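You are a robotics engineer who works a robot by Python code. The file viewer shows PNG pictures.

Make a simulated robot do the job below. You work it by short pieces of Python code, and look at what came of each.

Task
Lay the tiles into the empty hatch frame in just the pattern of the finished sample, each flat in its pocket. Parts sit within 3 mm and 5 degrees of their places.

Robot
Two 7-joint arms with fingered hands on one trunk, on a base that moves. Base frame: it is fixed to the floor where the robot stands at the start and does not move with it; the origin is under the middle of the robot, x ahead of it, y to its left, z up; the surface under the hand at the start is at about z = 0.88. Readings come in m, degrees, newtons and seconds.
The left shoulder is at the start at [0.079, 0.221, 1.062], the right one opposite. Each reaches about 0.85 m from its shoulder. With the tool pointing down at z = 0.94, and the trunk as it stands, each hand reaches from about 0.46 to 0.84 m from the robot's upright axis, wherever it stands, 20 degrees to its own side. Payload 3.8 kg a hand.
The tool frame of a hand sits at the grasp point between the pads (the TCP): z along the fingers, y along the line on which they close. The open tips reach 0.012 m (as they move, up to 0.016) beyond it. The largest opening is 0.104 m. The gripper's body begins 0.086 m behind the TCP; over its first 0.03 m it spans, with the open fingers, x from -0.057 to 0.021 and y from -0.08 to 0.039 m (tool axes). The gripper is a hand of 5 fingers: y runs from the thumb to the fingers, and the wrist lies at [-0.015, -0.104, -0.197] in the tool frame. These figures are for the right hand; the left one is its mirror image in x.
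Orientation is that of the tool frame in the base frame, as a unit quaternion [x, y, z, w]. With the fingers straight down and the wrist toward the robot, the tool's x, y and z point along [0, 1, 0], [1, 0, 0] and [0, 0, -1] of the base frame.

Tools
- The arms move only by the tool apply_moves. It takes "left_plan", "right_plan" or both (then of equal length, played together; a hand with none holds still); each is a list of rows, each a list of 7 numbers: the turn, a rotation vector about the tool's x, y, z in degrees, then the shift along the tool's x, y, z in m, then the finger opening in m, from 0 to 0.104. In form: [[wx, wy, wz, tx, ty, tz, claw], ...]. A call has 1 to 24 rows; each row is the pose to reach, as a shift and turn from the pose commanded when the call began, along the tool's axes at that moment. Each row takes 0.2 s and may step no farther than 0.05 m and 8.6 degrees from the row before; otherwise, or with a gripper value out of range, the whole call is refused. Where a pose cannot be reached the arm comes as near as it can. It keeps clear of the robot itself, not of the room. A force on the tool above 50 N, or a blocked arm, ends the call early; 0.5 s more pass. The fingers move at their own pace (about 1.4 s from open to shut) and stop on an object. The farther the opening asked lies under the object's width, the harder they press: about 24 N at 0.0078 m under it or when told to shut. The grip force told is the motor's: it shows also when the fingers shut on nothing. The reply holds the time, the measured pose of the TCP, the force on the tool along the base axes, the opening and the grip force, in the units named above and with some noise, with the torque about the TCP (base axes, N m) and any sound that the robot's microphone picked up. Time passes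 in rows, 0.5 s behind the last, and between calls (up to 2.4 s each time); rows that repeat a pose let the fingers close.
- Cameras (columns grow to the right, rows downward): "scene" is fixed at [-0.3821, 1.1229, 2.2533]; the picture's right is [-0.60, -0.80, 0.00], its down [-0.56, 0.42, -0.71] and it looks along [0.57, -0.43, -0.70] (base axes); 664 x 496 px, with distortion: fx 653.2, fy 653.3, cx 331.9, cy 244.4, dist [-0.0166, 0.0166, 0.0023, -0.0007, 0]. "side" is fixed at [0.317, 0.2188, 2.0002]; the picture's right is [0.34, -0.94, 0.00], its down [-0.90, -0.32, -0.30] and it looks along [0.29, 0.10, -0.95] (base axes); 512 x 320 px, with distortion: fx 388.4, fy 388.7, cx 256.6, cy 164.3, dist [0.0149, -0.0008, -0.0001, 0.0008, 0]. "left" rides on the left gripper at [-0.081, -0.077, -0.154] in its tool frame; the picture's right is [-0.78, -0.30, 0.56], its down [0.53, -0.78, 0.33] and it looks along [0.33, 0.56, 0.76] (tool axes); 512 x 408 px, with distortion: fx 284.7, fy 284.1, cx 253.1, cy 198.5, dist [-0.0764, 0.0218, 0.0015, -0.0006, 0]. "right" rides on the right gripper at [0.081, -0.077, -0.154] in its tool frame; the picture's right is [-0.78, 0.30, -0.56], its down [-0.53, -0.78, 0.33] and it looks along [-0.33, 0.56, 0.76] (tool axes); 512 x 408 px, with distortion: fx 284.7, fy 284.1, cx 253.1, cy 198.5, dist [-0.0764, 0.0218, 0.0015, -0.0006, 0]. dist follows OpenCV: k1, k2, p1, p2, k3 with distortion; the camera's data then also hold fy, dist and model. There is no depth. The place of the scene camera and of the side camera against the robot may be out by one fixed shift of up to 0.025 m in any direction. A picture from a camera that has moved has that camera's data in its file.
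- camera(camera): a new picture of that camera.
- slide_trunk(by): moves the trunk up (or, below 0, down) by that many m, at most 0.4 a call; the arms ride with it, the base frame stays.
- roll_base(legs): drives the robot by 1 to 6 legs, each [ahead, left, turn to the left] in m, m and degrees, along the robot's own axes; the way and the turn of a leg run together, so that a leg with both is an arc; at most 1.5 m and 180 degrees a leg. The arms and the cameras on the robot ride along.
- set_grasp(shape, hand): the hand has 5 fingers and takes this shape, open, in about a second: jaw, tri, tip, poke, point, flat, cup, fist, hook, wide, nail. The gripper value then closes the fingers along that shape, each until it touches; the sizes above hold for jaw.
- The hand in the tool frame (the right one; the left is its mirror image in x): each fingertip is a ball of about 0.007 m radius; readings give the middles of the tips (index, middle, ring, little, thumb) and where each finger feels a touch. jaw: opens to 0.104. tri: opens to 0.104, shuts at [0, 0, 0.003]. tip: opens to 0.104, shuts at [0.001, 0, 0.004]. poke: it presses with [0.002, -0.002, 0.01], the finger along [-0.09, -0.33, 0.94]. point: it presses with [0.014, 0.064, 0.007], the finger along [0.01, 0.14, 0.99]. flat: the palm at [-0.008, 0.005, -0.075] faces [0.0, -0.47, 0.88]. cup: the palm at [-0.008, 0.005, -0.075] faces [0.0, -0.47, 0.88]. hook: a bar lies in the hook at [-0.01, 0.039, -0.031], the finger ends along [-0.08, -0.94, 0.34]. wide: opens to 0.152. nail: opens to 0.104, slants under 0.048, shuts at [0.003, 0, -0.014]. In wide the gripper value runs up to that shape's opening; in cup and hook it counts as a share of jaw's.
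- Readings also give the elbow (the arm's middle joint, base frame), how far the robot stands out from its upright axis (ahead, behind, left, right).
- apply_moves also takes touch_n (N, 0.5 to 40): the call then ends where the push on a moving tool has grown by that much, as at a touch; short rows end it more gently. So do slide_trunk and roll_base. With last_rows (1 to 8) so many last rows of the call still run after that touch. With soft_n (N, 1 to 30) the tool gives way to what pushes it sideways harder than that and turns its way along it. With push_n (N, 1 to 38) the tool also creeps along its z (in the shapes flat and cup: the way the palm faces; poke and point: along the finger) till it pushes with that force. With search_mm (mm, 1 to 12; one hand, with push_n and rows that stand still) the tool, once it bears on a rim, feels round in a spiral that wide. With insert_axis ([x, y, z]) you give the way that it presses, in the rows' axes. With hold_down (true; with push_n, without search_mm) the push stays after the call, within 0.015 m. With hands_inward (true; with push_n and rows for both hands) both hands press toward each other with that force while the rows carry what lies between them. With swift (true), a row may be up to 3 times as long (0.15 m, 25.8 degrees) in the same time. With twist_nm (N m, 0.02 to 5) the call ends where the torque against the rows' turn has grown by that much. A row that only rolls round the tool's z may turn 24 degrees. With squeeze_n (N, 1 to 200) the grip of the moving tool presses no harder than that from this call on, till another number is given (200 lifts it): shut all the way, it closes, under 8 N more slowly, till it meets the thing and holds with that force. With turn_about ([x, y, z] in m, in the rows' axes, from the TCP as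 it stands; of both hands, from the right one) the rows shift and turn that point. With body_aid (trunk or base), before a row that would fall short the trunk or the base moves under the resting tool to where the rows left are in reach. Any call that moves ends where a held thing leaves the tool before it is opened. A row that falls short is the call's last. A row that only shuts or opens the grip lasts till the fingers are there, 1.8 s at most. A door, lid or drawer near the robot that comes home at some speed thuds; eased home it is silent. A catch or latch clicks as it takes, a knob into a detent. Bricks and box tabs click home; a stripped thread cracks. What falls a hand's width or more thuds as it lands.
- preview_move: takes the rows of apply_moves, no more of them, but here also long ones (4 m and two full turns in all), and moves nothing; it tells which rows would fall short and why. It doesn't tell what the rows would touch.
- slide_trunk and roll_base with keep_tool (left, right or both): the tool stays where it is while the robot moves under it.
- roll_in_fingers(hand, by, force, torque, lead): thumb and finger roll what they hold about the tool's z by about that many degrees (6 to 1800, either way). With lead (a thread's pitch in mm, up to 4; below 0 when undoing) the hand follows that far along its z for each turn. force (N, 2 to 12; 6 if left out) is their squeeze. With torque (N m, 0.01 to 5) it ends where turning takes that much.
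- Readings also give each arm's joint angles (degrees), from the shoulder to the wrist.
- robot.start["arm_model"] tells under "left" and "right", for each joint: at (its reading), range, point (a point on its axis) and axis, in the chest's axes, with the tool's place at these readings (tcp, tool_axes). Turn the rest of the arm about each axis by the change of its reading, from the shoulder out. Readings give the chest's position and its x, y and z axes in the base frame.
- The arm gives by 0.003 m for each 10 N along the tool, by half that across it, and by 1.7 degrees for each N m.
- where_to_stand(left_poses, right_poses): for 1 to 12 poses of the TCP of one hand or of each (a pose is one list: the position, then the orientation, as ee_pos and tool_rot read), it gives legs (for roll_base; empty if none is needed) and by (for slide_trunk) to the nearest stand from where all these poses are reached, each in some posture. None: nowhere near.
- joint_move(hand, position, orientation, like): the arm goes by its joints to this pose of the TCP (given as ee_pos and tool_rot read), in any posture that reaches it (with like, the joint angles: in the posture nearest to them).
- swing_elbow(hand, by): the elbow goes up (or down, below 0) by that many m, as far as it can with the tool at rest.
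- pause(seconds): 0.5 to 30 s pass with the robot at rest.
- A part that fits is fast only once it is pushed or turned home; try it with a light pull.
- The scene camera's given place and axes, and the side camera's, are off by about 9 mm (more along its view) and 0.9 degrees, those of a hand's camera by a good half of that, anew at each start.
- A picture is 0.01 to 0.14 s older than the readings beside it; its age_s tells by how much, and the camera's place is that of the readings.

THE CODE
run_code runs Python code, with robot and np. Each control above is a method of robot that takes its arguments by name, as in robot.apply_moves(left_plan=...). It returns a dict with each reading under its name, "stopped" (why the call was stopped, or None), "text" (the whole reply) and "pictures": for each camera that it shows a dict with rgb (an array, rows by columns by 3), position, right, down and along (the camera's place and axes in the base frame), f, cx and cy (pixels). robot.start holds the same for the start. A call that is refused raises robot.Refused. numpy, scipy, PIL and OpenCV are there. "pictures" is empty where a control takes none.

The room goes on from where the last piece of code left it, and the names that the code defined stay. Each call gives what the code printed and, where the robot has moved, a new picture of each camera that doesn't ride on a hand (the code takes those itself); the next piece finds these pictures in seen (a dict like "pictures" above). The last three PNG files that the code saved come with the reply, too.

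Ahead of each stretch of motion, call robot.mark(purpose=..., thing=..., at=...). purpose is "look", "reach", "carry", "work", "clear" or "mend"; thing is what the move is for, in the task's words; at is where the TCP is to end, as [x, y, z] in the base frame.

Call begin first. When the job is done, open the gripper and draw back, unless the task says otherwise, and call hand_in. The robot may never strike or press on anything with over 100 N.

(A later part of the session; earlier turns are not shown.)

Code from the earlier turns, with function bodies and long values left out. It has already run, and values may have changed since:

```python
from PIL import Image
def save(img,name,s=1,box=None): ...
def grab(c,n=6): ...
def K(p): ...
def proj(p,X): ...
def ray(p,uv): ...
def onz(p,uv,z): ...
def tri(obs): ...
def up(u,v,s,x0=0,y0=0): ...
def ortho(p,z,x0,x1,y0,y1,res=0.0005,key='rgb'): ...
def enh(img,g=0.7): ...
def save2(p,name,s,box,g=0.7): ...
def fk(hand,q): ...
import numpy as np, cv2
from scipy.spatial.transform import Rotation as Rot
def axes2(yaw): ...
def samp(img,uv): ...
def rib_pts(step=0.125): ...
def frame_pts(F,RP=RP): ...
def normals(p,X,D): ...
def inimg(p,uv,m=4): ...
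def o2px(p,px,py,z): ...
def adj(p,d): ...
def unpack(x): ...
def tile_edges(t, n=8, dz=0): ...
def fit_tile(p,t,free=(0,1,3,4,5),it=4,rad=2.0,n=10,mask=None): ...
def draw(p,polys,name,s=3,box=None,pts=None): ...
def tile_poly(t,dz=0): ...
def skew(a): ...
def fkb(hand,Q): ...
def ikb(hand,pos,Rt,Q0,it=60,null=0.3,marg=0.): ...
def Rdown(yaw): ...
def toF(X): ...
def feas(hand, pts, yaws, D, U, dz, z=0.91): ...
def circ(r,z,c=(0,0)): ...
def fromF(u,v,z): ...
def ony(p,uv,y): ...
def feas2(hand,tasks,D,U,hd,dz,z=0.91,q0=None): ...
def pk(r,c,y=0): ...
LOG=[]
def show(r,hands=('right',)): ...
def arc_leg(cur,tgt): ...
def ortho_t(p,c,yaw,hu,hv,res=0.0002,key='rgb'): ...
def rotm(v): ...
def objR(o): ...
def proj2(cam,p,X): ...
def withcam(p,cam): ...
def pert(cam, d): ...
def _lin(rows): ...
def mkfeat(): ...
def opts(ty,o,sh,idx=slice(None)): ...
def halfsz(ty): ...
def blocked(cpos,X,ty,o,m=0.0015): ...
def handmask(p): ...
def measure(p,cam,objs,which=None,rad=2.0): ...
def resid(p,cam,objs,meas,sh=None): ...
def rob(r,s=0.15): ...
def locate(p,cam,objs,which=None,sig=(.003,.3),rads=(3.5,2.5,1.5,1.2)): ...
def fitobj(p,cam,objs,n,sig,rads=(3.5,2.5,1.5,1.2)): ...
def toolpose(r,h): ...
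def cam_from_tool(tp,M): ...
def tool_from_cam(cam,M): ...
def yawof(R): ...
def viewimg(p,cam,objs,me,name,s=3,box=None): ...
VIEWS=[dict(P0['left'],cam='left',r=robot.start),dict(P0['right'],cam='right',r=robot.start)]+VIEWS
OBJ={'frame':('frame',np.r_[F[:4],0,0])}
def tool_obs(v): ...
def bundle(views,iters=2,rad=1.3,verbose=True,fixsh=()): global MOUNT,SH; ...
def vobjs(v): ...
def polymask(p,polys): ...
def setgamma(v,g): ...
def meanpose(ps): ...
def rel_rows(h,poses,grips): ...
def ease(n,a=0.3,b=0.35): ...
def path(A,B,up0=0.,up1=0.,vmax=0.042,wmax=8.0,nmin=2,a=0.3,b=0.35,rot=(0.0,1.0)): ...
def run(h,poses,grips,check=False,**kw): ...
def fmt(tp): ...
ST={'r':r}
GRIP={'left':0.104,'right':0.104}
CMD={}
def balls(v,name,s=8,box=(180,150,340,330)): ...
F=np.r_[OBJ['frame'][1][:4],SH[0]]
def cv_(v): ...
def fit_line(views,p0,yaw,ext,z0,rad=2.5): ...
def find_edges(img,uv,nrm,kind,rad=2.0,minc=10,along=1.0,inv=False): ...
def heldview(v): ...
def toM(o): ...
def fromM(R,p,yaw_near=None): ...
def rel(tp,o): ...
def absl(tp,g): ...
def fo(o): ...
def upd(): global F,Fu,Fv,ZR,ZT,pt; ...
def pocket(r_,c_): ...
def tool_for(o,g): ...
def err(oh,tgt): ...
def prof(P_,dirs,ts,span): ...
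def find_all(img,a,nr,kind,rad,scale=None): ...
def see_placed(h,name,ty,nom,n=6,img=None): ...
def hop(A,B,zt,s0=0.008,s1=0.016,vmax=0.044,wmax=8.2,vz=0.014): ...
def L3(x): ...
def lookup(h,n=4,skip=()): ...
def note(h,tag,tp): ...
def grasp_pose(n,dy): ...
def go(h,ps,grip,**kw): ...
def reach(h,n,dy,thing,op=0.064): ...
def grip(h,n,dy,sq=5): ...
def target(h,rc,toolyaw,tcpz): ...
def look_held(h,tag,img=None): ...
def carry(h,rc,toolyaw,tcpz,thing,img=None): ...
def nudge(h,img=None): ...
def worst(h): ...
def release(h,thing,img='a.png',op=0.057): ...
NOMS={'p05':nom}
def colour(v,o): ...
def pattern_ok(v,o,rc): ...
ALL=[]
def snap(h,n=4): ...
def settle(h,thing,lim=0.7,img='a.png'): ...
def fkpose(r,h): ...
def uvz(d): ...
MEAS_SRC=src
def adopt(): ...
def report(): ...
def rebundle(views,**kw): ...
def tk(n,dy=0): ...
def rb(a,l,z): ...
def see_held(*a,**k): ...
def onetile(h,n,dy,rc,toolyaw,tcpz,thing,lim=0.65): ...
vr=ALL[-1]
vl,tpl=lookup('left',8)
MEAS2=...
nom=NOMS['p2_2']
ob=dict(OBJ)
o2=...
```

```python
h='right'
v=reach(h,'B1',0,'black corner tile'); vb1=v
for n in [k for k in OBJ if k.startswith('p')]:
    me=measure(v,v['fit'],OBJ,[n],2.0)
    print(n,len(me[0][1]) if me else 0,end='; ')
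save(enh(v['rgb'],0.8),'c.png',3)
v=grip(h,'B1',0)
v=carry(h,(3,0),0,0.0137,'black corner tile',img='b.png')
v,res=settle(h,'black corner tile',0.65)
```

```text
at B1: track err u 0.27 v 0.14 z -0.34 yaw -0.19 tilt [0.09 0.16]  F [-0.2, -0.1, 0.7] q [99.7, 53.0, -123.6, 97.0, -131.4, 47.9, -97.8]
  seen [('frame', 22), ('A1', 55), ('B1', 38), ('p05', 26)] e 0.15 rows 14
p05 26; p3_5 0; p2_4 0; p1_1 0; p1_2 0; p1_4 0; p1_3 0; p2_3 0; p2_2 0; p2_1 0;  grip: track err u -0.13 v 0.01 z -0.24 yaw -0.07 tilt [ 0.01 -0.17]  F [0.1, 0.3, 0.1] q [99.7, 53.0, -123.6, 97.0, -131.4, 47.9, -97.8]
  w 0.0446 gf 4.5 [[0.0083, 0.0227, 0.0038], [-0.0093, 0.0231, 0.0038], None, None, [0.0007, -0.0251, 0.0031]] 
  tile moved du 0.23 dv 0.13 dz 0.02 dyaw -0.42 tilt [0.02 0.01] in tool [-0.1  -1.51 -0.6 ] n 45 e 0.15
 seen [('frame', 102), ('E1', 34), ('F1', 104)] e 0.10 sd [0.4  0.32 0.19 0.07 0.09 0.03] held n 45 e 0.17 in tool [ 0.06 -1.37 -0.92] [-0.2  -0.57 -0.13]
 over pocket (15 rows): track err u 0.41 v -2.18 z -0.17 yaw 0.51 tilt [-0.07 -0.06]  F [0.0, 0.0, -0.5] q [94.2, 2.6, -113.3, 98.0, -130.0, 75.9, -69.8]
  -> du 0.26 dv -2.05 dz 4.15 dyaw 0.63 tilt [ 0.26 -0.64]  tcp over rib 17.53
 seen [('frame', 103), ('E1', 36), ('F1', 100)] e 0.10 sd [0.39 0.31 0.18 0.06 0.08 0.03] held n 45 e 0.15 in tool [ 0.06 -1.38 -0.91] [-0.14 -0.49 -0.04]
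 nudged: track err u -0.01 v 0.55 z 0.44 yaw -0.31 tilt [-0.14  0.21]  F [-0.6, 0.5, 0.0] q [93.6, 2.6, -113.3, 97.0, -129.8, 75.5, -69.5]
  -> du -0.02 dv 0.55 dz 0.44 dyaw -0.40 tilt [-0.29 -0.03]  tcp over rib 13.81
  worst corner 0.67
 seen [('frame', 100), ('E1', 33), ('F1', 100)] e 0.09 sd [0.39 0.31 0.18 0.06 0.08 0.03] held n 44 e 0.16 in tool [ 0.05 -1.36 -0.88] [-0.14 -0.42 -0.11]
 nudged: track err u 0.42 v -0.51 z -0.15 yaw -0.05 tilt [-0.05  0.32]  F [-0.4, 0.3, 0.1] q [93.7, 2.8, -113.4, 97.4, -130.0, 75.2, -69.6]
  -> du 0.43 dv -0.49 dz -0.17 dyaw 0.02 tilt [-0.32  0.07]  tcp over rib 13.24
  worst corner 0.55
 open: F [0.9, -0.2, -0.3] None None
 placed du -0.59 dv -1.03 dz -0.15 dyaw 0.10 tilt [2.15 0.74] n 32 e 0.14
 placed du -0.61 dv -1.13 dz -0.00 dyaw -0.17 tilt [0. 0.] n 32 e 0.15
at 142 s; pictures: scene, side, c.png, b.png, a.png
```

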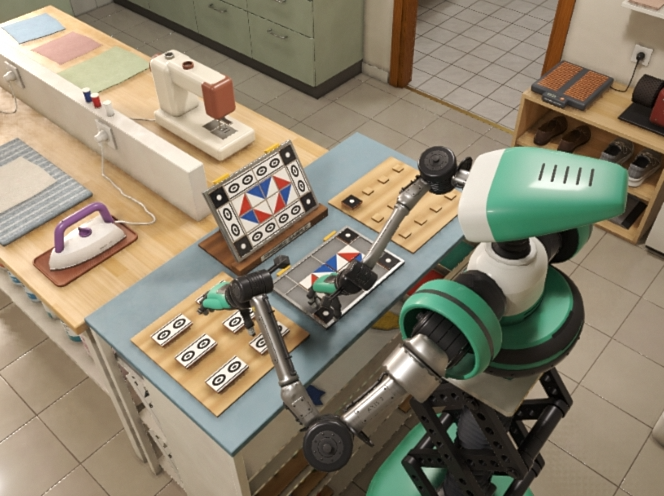

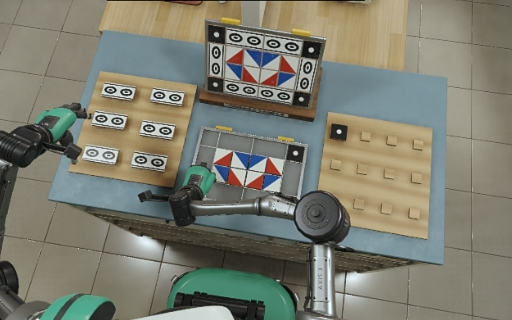

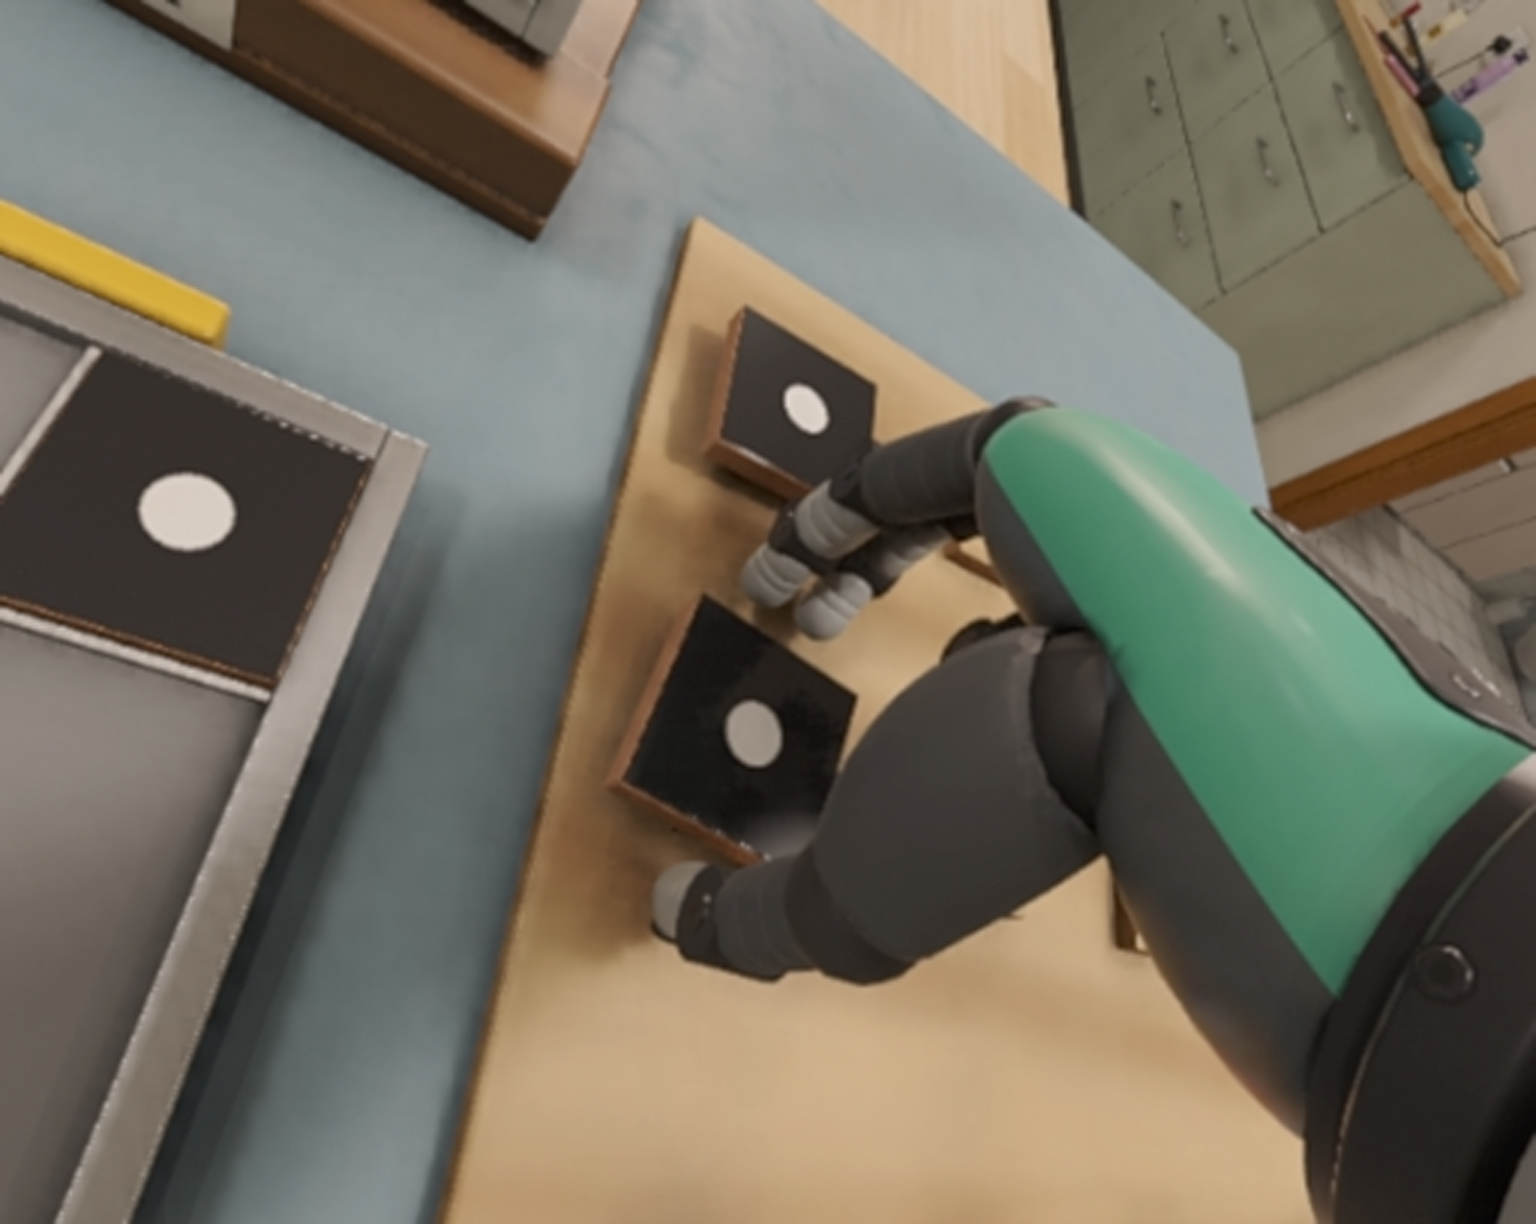

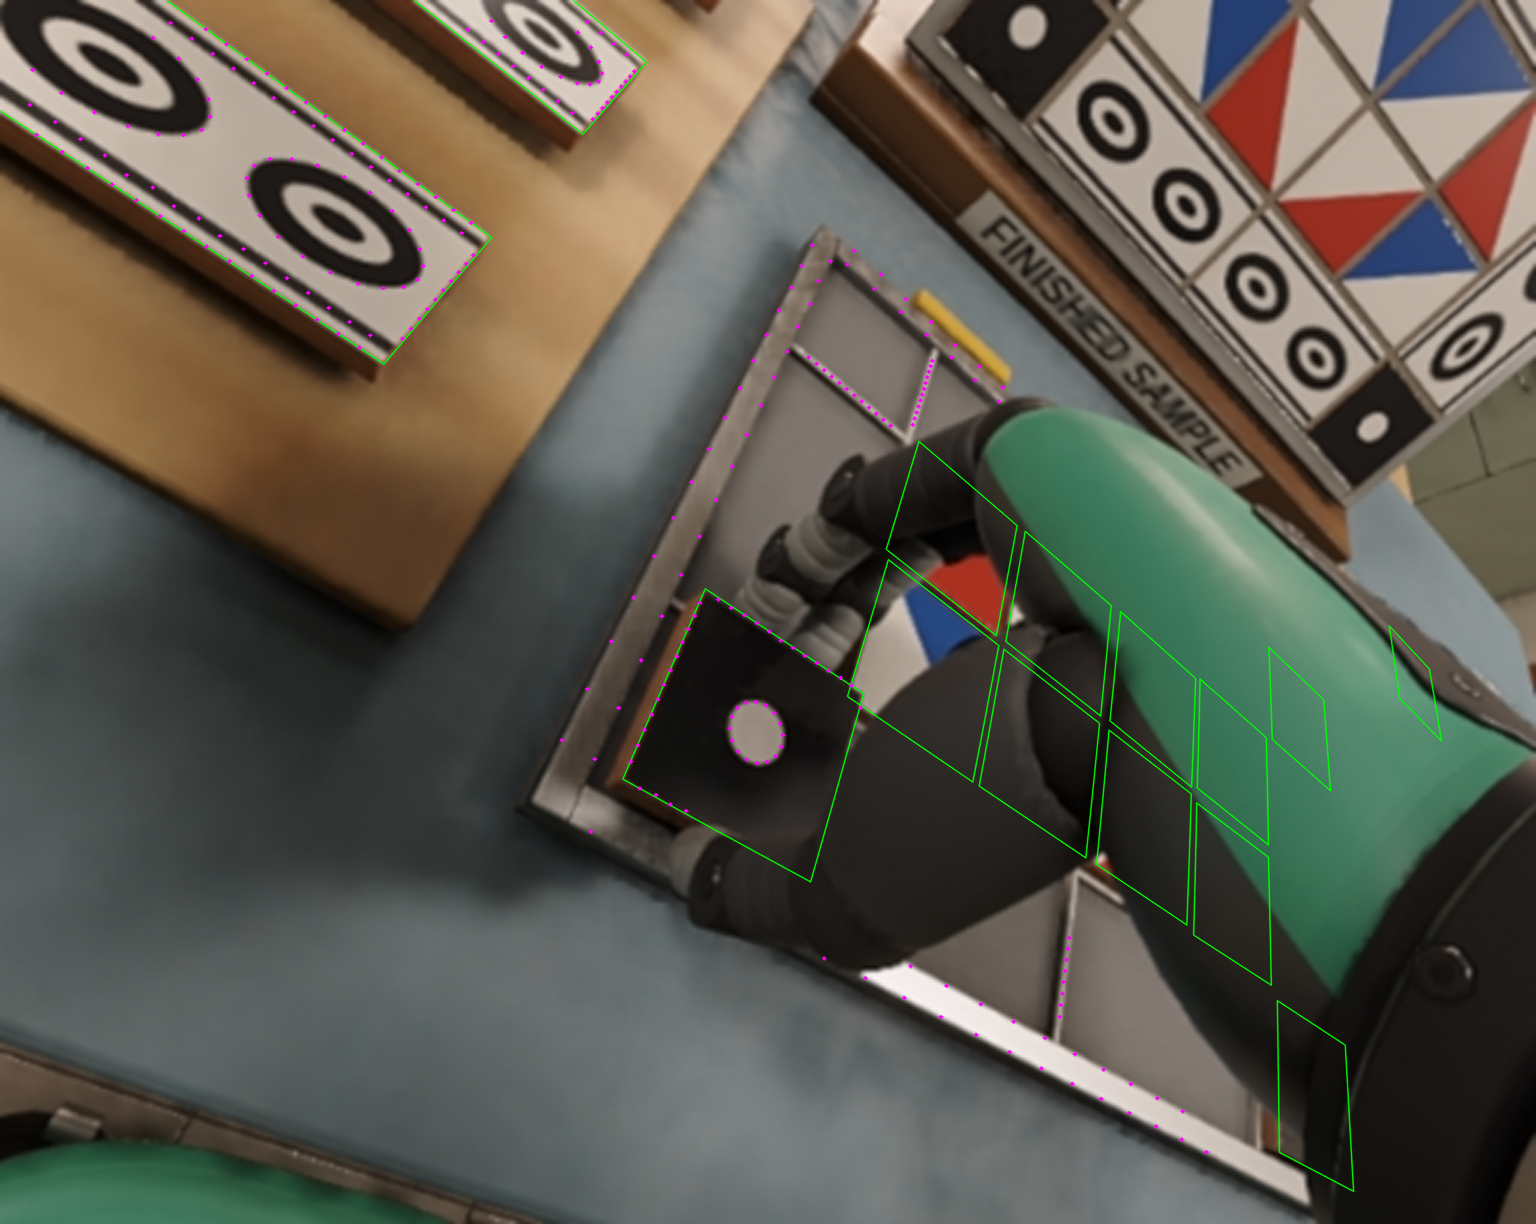

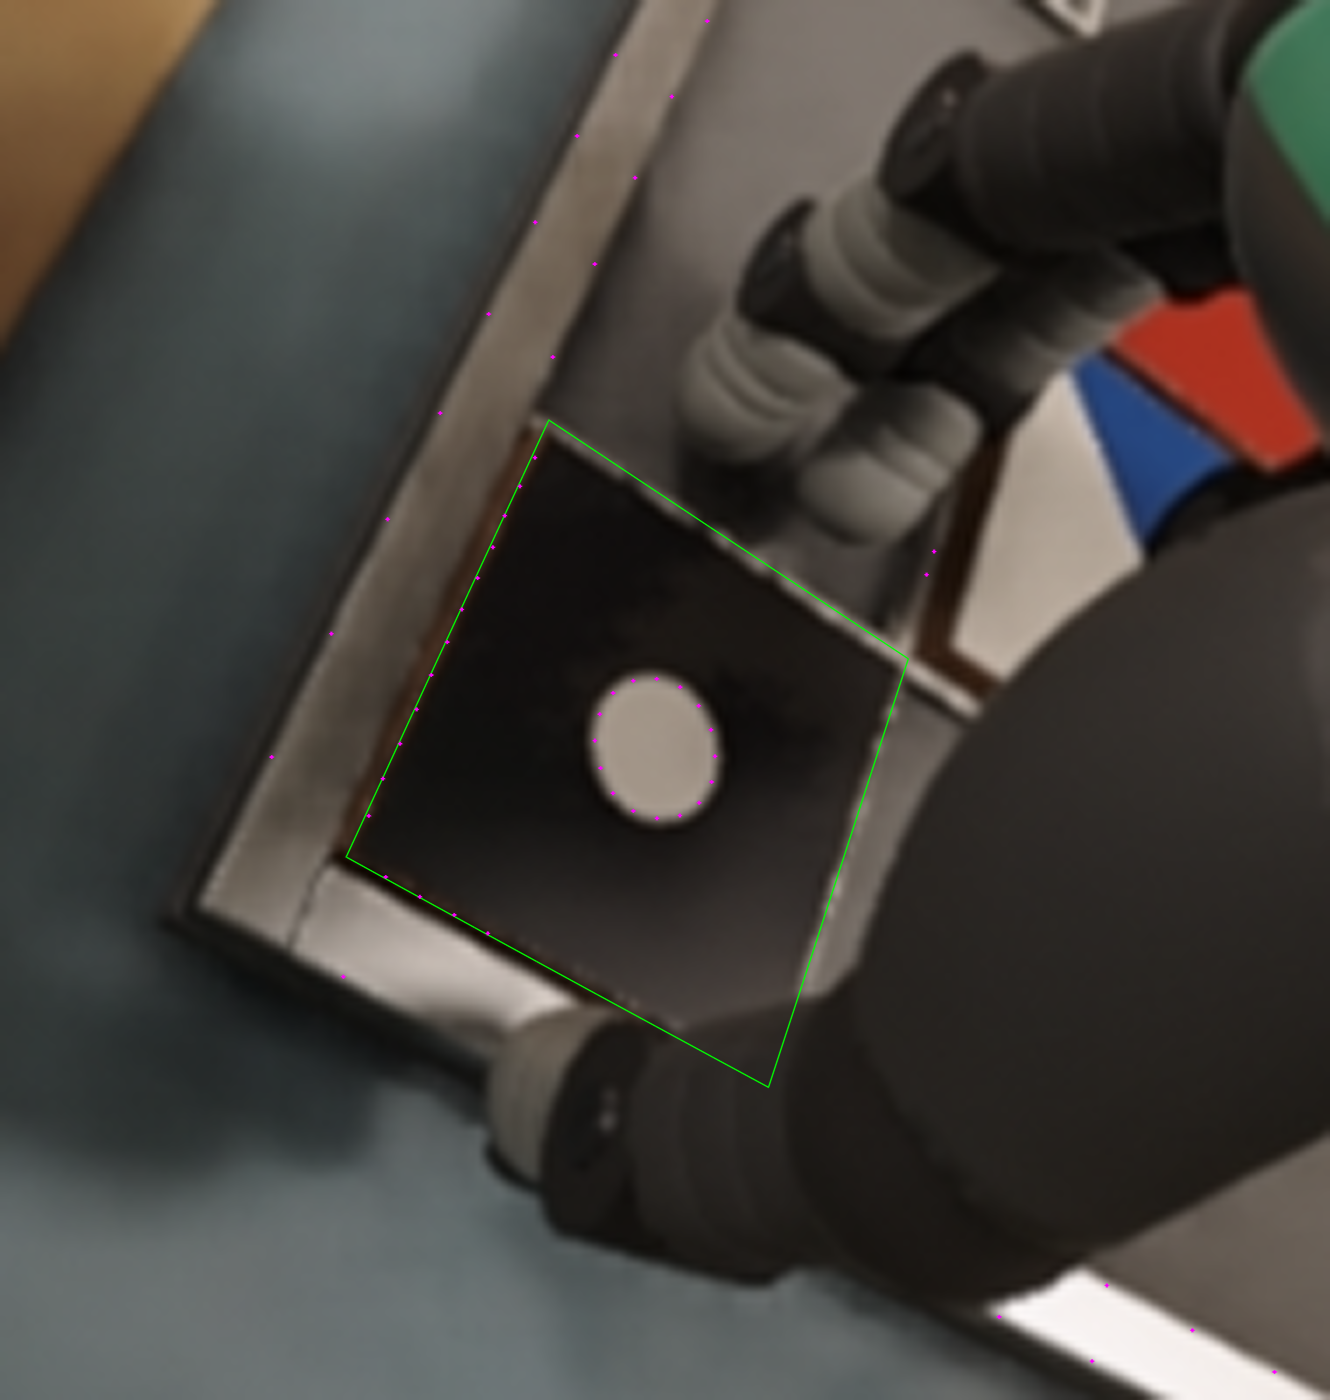

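```python
MEAS3=MEAS2.replace("&(pale|~nb))","&pale)"); exec(MEAS3)
vr=ALL[-1]; nom=NOMS['p3_0']; ob=dict(OBJ); ob['p3_0']=('k',res[1])
for sig in [(.002,.002,.002,1.5,3,3),(.002,.002,1e-6,1.5,1e-4,1e-4)]:
    o2,meh,cvh,eh=fitobj(heldview(vr),vr['fit'],ob,'p3_0',sig,rads=(1.5,1.2,1.2)); print(err(o2,nom),len(meh[0][1]),eh)
OBJ['p3_0']=('k',o2*[1,1,1,1,0,0]); vr['others']['p3_0']=OBJ['p3_0']
v=reach(h,'A1',0,'black corner tile')
sd=grab('side',8); sc_=grab('scene',8)
v=grip(h,'A1',0)
v=carry(h,(0,0),0,0.0168,'black corner tile',img='b.png')
save(sc_['rgb'],'c.png',9,(262,222,412,332))
```

```text
du -0.29 dv -0.78 dz -0.94 dyaw -0.40 tilt [-0.2   0.38] 52 0.1847856762672999
du -0.67 dv -1.29 dz -0.00 dyaw -0.04 tilt [-0.  0.] 52 0.31322210678005535
 at A1: track err u -0.37 v 0.70 z -0.52 yaw -0.34 tilt [ 0.16 -0.28]  F [1.0, 0.3, -1.2] q [93.6, 40.8, -118.2, 68.5, -108.0, 34.2, -132.6]
  seen [('frame', 5), ('A1', 36), ('p05', 10)] e 0.14 rows 16
 grip: track err u -0.41 v 0.35 z 0.07 yaw 0.11 tilt [0.01 0.02]  F [0.1, 0.6, 0.7] q [93.7, 40.8, -118.2, 68.5, -108.0, 34.2, -132.5]
  w 0.0444 gf 5.0 [[0.009, 0.0207, 0.0043], [-0.0092, 0.0223, 0.005], None, None, [-0.0007, -0.0275, 0.0034]] 
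  tile moved du -0.31 dv -0.85 dz -0.02 dyaw 0.31 tilt [-0.02  0.01] in tool [-0.46 -3.41 -0.45] n 44 e 0.11
 seen [('frame', 33), ('D1', 77), ('E1', 58), ('p1_1', 25), ('p1_2', 39), ('p1_4', 7), ('p1_3', 38)] e 0.11 sd [0.25 0.27 0.12 0.07 0.07 0.02] held n 44 e 0.11 in tool [-0.36 -1.89 -0.46] [0.09 0.41 1.13]
 over pocket (15 rows): track err u -0.24 v -2.41 z 1.09 yaw 0.25 tilt [-0.05  0.05]  F [-0.4, 0.3, 0.2] q [86.6, -2.3, -106.2, 61.5, -126.8, 62.7, -97.3]
  -> du -0.31 dv -0.89 dz 5.11 dyaw -0.88 tilt [-0.15  0.37]  tcp over rib 21.91
at 150 s; pictures: scene, side, b.png, c.png
```

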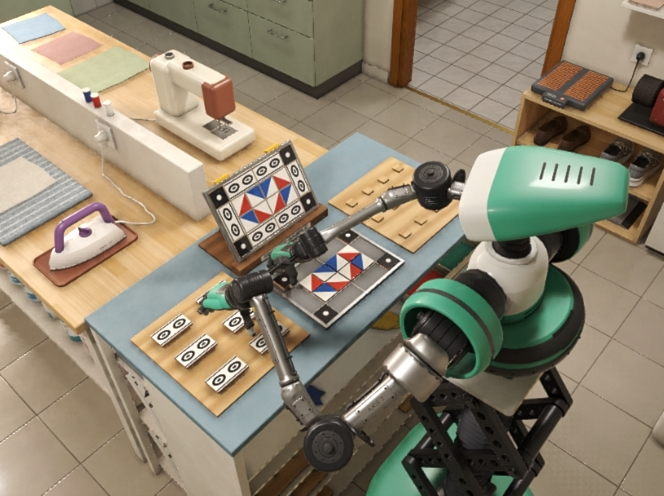

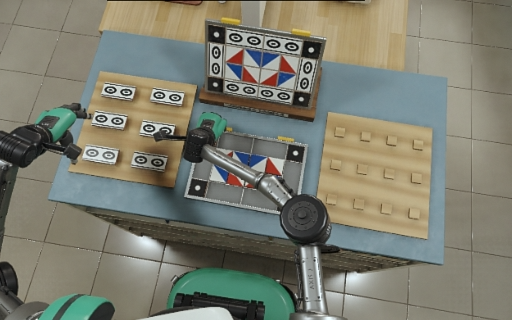

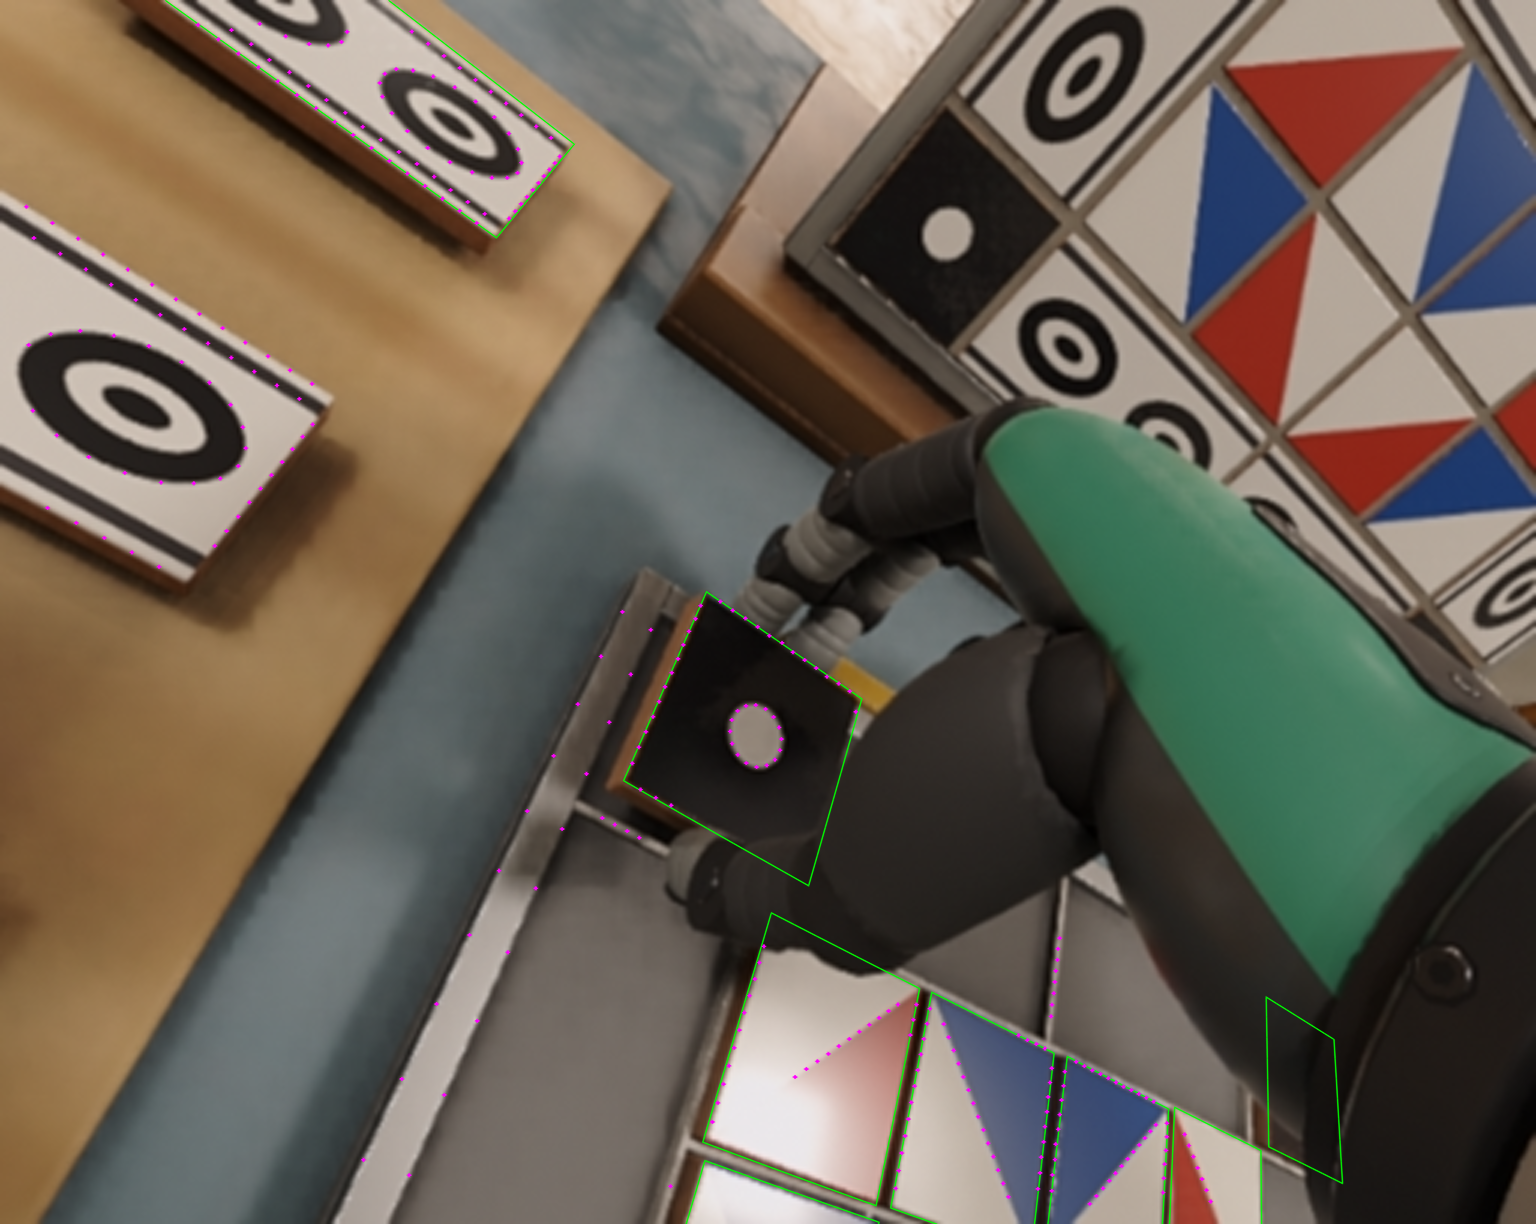

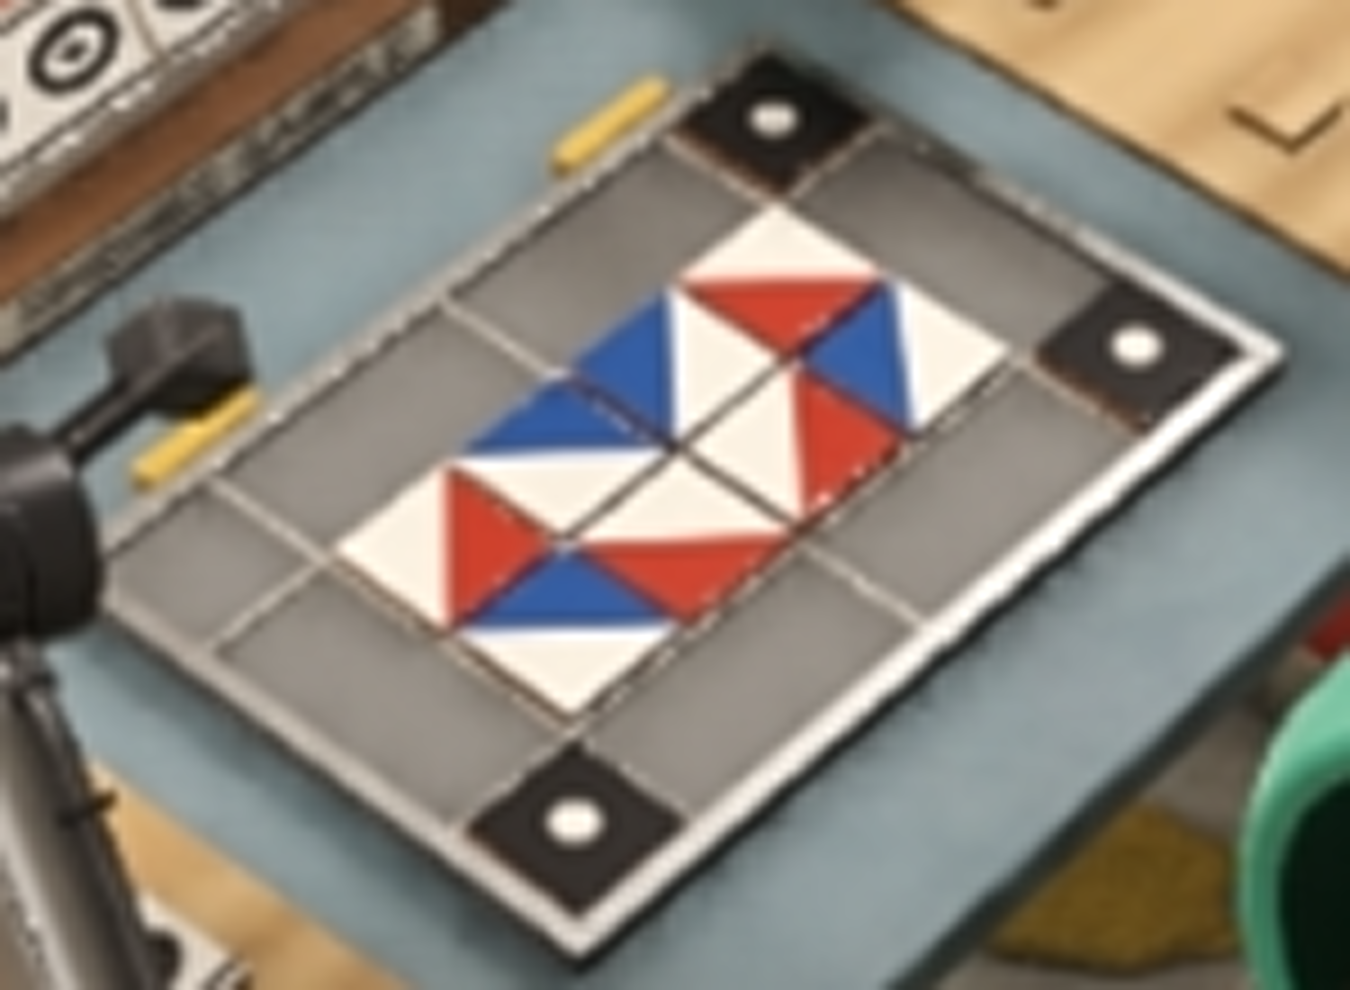

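```python
v,res=settle(h,'black corner tile',0.62)
```

```text
seen [('frame', 33), ('D1', 66), ('E1', 58), ('p1_1', 28), ('p1_2', 40), ('p1_4', 5), ('p1_3', 33)] e 0.11 sd [0.23 0.25 0.12 0.07 0.07 0.02] held n 41 e 0.16 in tool [-0.38 -1.86 -0.44] [0.07 0.39 1.1 ]
 nudged: track err u 1.07 v 0.16 z -1.28 yaw 0.06 tilt [-0.07 -0.08]  F [-0.1, 0.6, -0.1] q [83.9, -1.9, -103.4, 61.0, -130.2, 63.3, -99.4]
  -> du 1.09 dv 0.19 dz -1.31 dyaw 0.09 tilt [ 0.09 -0.1 ]  tcp over rib 15.52
  worst corner 1.14
 seen [('frame', 33), ('D1', 70), ('E1', 61), ('p1_1', 27), ('p1_2', 41), ('p1_4', 5), ('p1_3', 34)] e 0.11 sd [0.23 0.25 0.11 0.06 0.07 0.02] held n 43 e 0.16 in tool [-0.39 -1.84 -0.41] [0.03 0.3  1.01]
 nudged: track err u -0.41 v -0.27 z 0.55 yaw 0.13 tilt [-0.07 -0.14]  F [0.4, 0.2, -0.3] q [81.8, -1.5, -99.5, 61.2, -133.4, 65.2, -101.0]
  -> du -0.40 dv -0.24 dz 0.51 dyaw 0.22 tilt [ 0.17 -0.18]  tcp over rib 17.37
  worst corner 0.46
 open: F [-1.3, 0.2, 0.7] None None
 placed du 0.74 dv -0.55 dz -0.13 dyaw -0.34 tilt [-0.34  0.52] n 51 e 0.10
 placed du 0.69 dv -0.67 dz -0.00 dyaw -0.39 tilt [-0.  0.] n 51 e 0.17
at 153 s; pictures: scene, side, a.png
```

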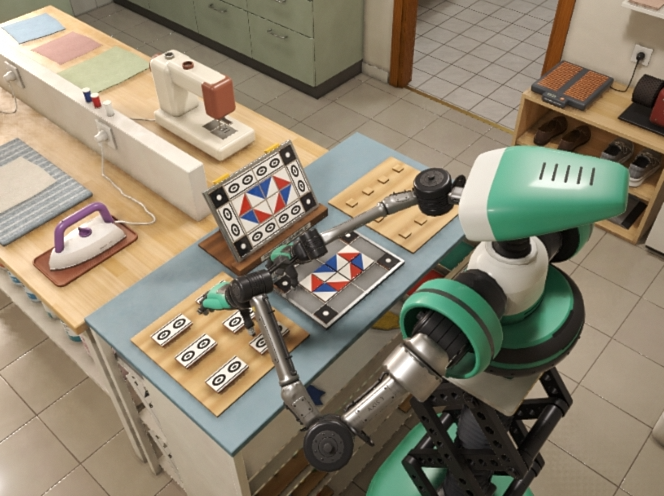

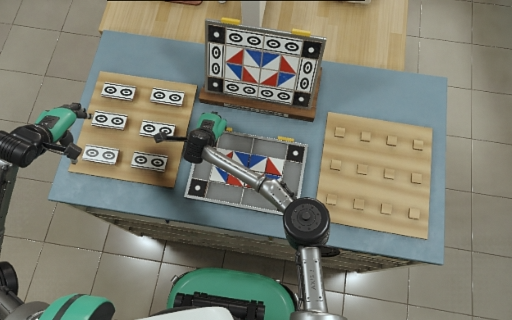

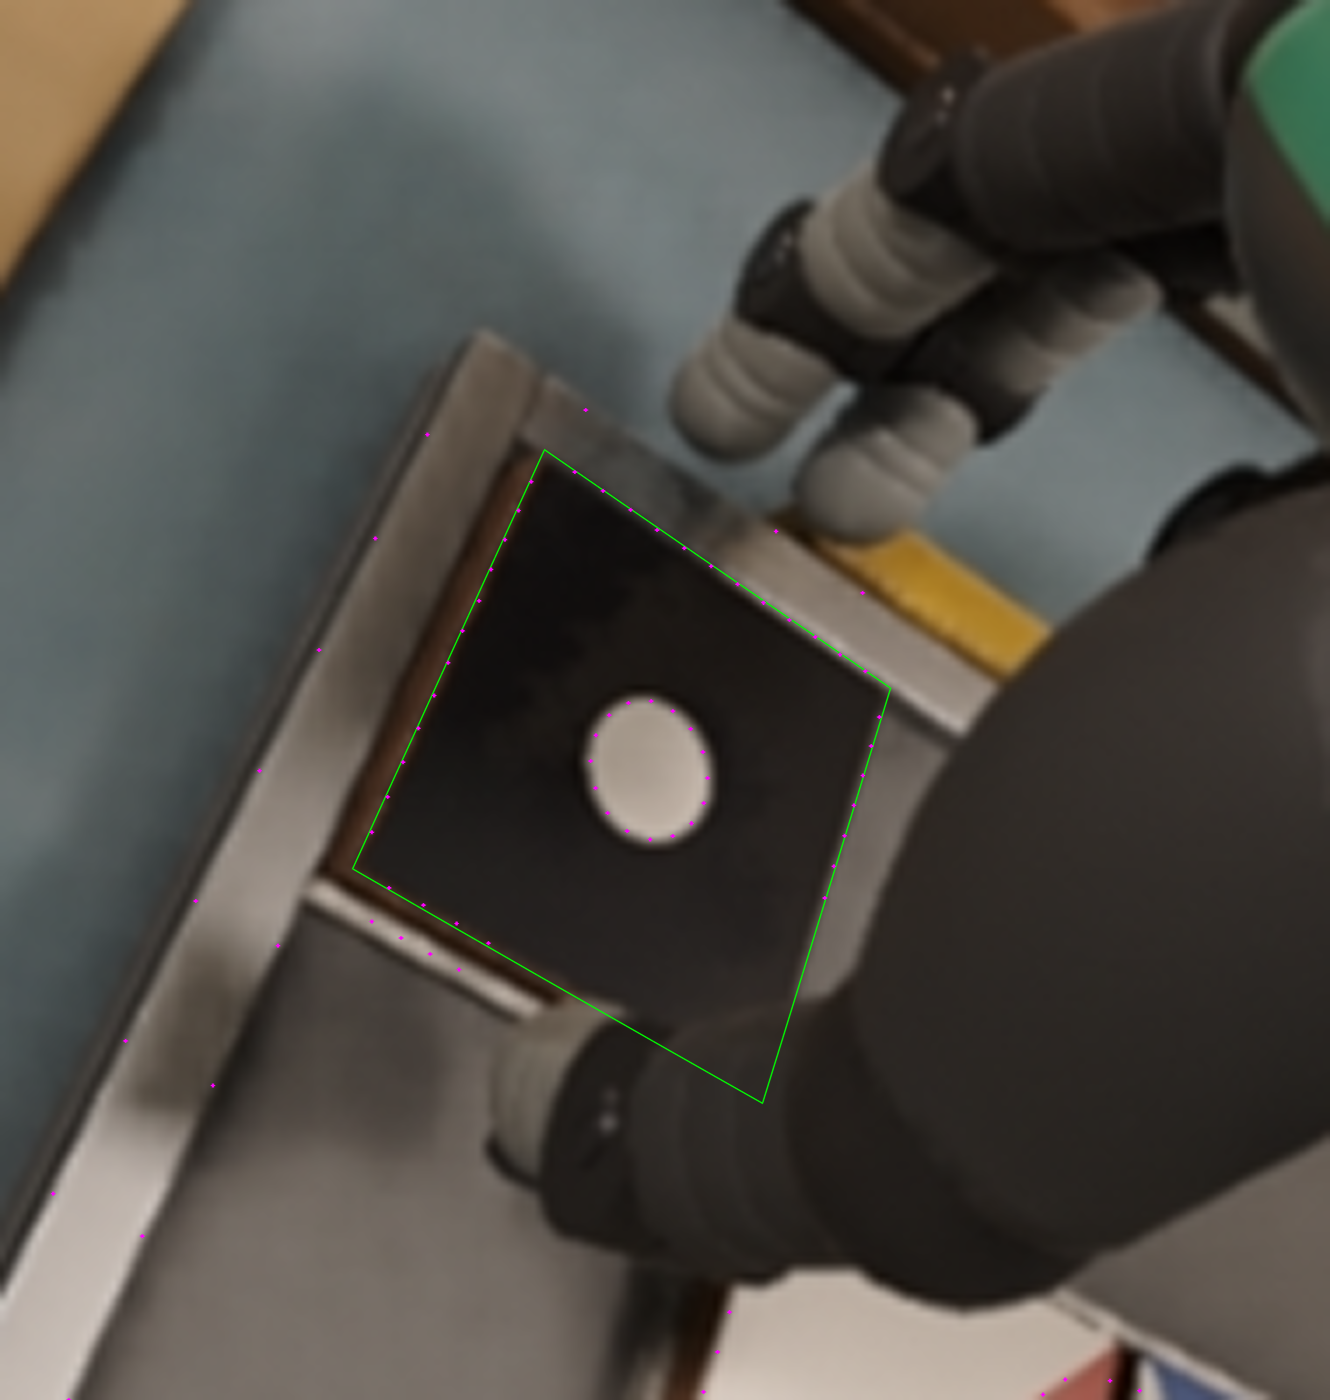

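```python
PARK=(Rdown(F[3]+25),fromF(0.28,-0.09,1.07))
A=CMD['right']; z=np.array([0,0,1.])
t=np.linspace(0,1,2)
psR=[(A[0],A[1]+z*0.005),(A[0],A[1]+z*0.017)]+path((A[0],A[1]+z*0.017),PARK,up0=0.06,up1=0,a=0.12,b=0.3,vmax=0.044)
for R,p in psR: print(np.round(toF(p),3),round(p[2],3),round(yawof(R)-F[3],1))
print(run('right',psR,0.08,check=True)['text'])
vl,tpl=lookup('left',6); CMD['left']=tpl; print(fmt(tpl),fmt(fkpose(ST['r'],'left')))
G=grasp_pose('F1',0); G=(G[0],G[1]+z*0.0015)
psL=path(tpl,(G[0],G[1]+z*0.016),0,0.05,vmax=0.026,a=0.3,b=0.25)+[(G[0],G[1]+z*0.008),(G[0],G[1]+z*0.002),G]
for R,p in psL: print(np.round(toF(p),3),round(p[2],3),round(yawof(R)-F[3],1))
print(run('left',psL,0.064,check=True)['text']); print(len(psR),len(psL))
```

```text
[-0.131  0.079] 0.916 0.7
[-0.131  0.079] 0.928 0.7
[-0.13   0.079] 0.939 2.4
[-0.107  0.07 ] 0.962 5.6
[-0.072  0.055] 0.978 7.6
[-0.036  0.04 ] 0.991 9.1
[0.001 0.025] 1.003 10.5
[0.037 0.01 ] 1.013 11.7
[ 0.074 -0.005] 1.023 12.9
[ 0.112 -0.021] 1.032 14.0
[ 0.149 -0.036] 1.041 15.3
[ 0.186 -0.051] 1.05 16.6
[ 0.222 -0.066] 1.058 18.1
[ 0.251 -0.078] 1.064 19.8
[ 0.272 -0.087] 1.068 21.8
[ 0.28 -0.09] 1.07 24.2
[ 0.28 -0.09] 1.07 25.0
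every row is in reach
right fingertips at the last pose, as now bent (base frame): [[0.591, 0.081, 1.065], [0.602, 0.066, 1.065], [0.576, 0.029, 1.125], [0.582, 0.019, 1.133], [0.537, 0.033, 1.066]]
[ 493.68  730.78 1099.04] yaw 12.22 tilt [ 0.02 -0.05] [ 494.09  729.29 1101.01] yaw 12.17 tilt [ 0.04 -0.03]
[-0.398 -0.052] 1.097 2.7
[-0.391 -0.05 ] 1.089 2.6
[-0.379 -0.048] 1.076 2.5
[-0.364 -0.044] 1.059 2.3
[-0.348 -0.041] 1.04 2.2
[-0.333 -0.037] 1.021 2.1
[-0.319 -0.034] 1.001 2.0
[-0.305 -0.031] 0.981 1.9
[-0.294 -0.028] 0.959 1.7
[-0.288 -0.027] 0.939 1.6
[-0.287 -0.027] 0.927 1.4
[-0.287 -0.027] 0.923 1.4
[-0.287 -0.027] 0.915 1.4
[-0.287 -0.027] 0.909 1.4
[-0.287 -0.027] 0.907 1.4
every row is in reach
left fingertips at the last pose, as now bent (base frame): [[0.596, 0.629, 0.904], [0.594, 0.646, 0.903], [0.592, 0.663, 0.907], [0.586, 0.677, 0.926], [0.48, 0.613, 0.905]]
17 15
at 153 s; pictures: scene, side
```

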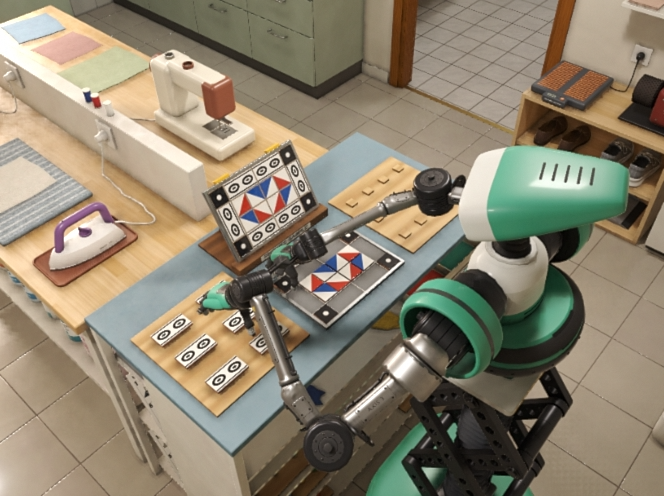

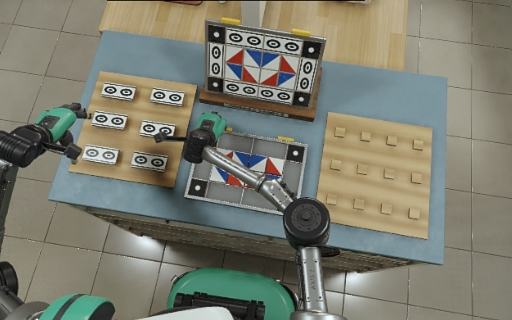

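```python
d=np.r_[0,np.cumsum([np.linalg.norm((psR[i+1][1]-psR[i][1])[:2]) for i in range(len(psR)-1)])]; f=d/d[-1]
rv=Rot.from_matrix(PARK[0]@A[0].T).as_rotvec(); psR=[(Rot.from_rotvec(rv*q).as_matrix()@A[0],p) for q,(R,p) in zip(f,psR)]
robot.mark(purpose='reach',thing='long border tile',at=L3(G[1]))
r=robot.set_grasp(shape='tri',hand='left'); LOG.append(r); ST['r']=r
psL2=[tpl]*2+psL
r=robot.apply_moves(right_plan=rel_rows('right',psR,[0.057]*2+[0.104]*15),left_plan=rel_rows('left',psL2,[0.104]*2+[0.064]*15)); LOG.append(r); ST['r']=r; show(r,('left','right'))
CMD['right']=psR[-1]; CMD['left']=G; GRIP.update(left=0.064,right=0.104)
print(r['left_fingertips'])
vl,tpl=lookup('left',6); note('left','at F1',tpl); CMD['left']=tpl; VIEWS.append(vl); print([(m[0],len(m[1])) for m in vl['me']],vl['e'])
vr,tpr=lookup('right',8); note('right','parked',tpr); CMD['right']=tpr; VIEWS.append(vr); print([(m[0],len(m[1])) for m in vr['me']],vr['e'])
viewimg(vl,vl['fit'],OBJ,vl['me'],'a.png',3); balls(vl,'b.png',8,(166,150,326,330)); save(vr['rgb'],'c.png',3)
```

```text
t 158.2 stop=None
 left pos [0.5377 0.6223 0.9071] yaw 11.20 tilt [-0.23 -0.1 ] F [-0.3, -0.4, 0.4] w 0.0641 gf 0.0 q [13.0, 44.4, -17.2, 114.3, 29.7, -72.5, 29.3]
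 right pos [0.5681 0.0535 1.0685] yaw 34.05 tilt [ 0.05 -0.15] F [-0.7, 0.1, 0.4] w 0.0989 gf 0.0 q [96.9, 98.0, -89.9, 132.3, -96.5, 57.3, -165.1]
[[-0.0095, 0.0392, 0.0039], [0.009, 0.0388, 0.0037], [0.0249, -0.0075, -0.0546], [0.0358, -0.0093, -0.0617], [0.0004, -0.0399, 0.0033]]
 at F1: track err u 1.19 v -0.21 z 0.52 yaw 0.30 tilt [-0.13  0.2 ]  F [-0.3, -0.4, 0.4] q [13.0, 44.4, -17.2, 114.3, 29.7, -72.5, 29.3]
[('frame', 28), ('D1', 98), ('D2', 8), ('E1', 68), ('F1', 74), ('F2', 38), ('p1_1', 12), ('p0_0', 50)] 0.1750220230595185
 parked: track err u -0.15 v -1.00 z -1.09 yaw -0.46 tilt [ 0.07 -0.13]  F [-0.7, 0.1, 0.4] q [96.9, 98.0, -89.9, 132.3, -96.5, 57.3, -165.1]
[('frame', 165), ('p05', 60), ('p3_5', 53), ('p2_4', 62), ('p1_1', 27), ('p1_2', 51), ('p1_4', 51), ('p1_3', 62), ('p2_3', 39), ('p2_2', 52), ('p2_1', 26)] 0.17790170687632087
at 158 s; pictures: scene, side, a.png, b.png, c.png
```

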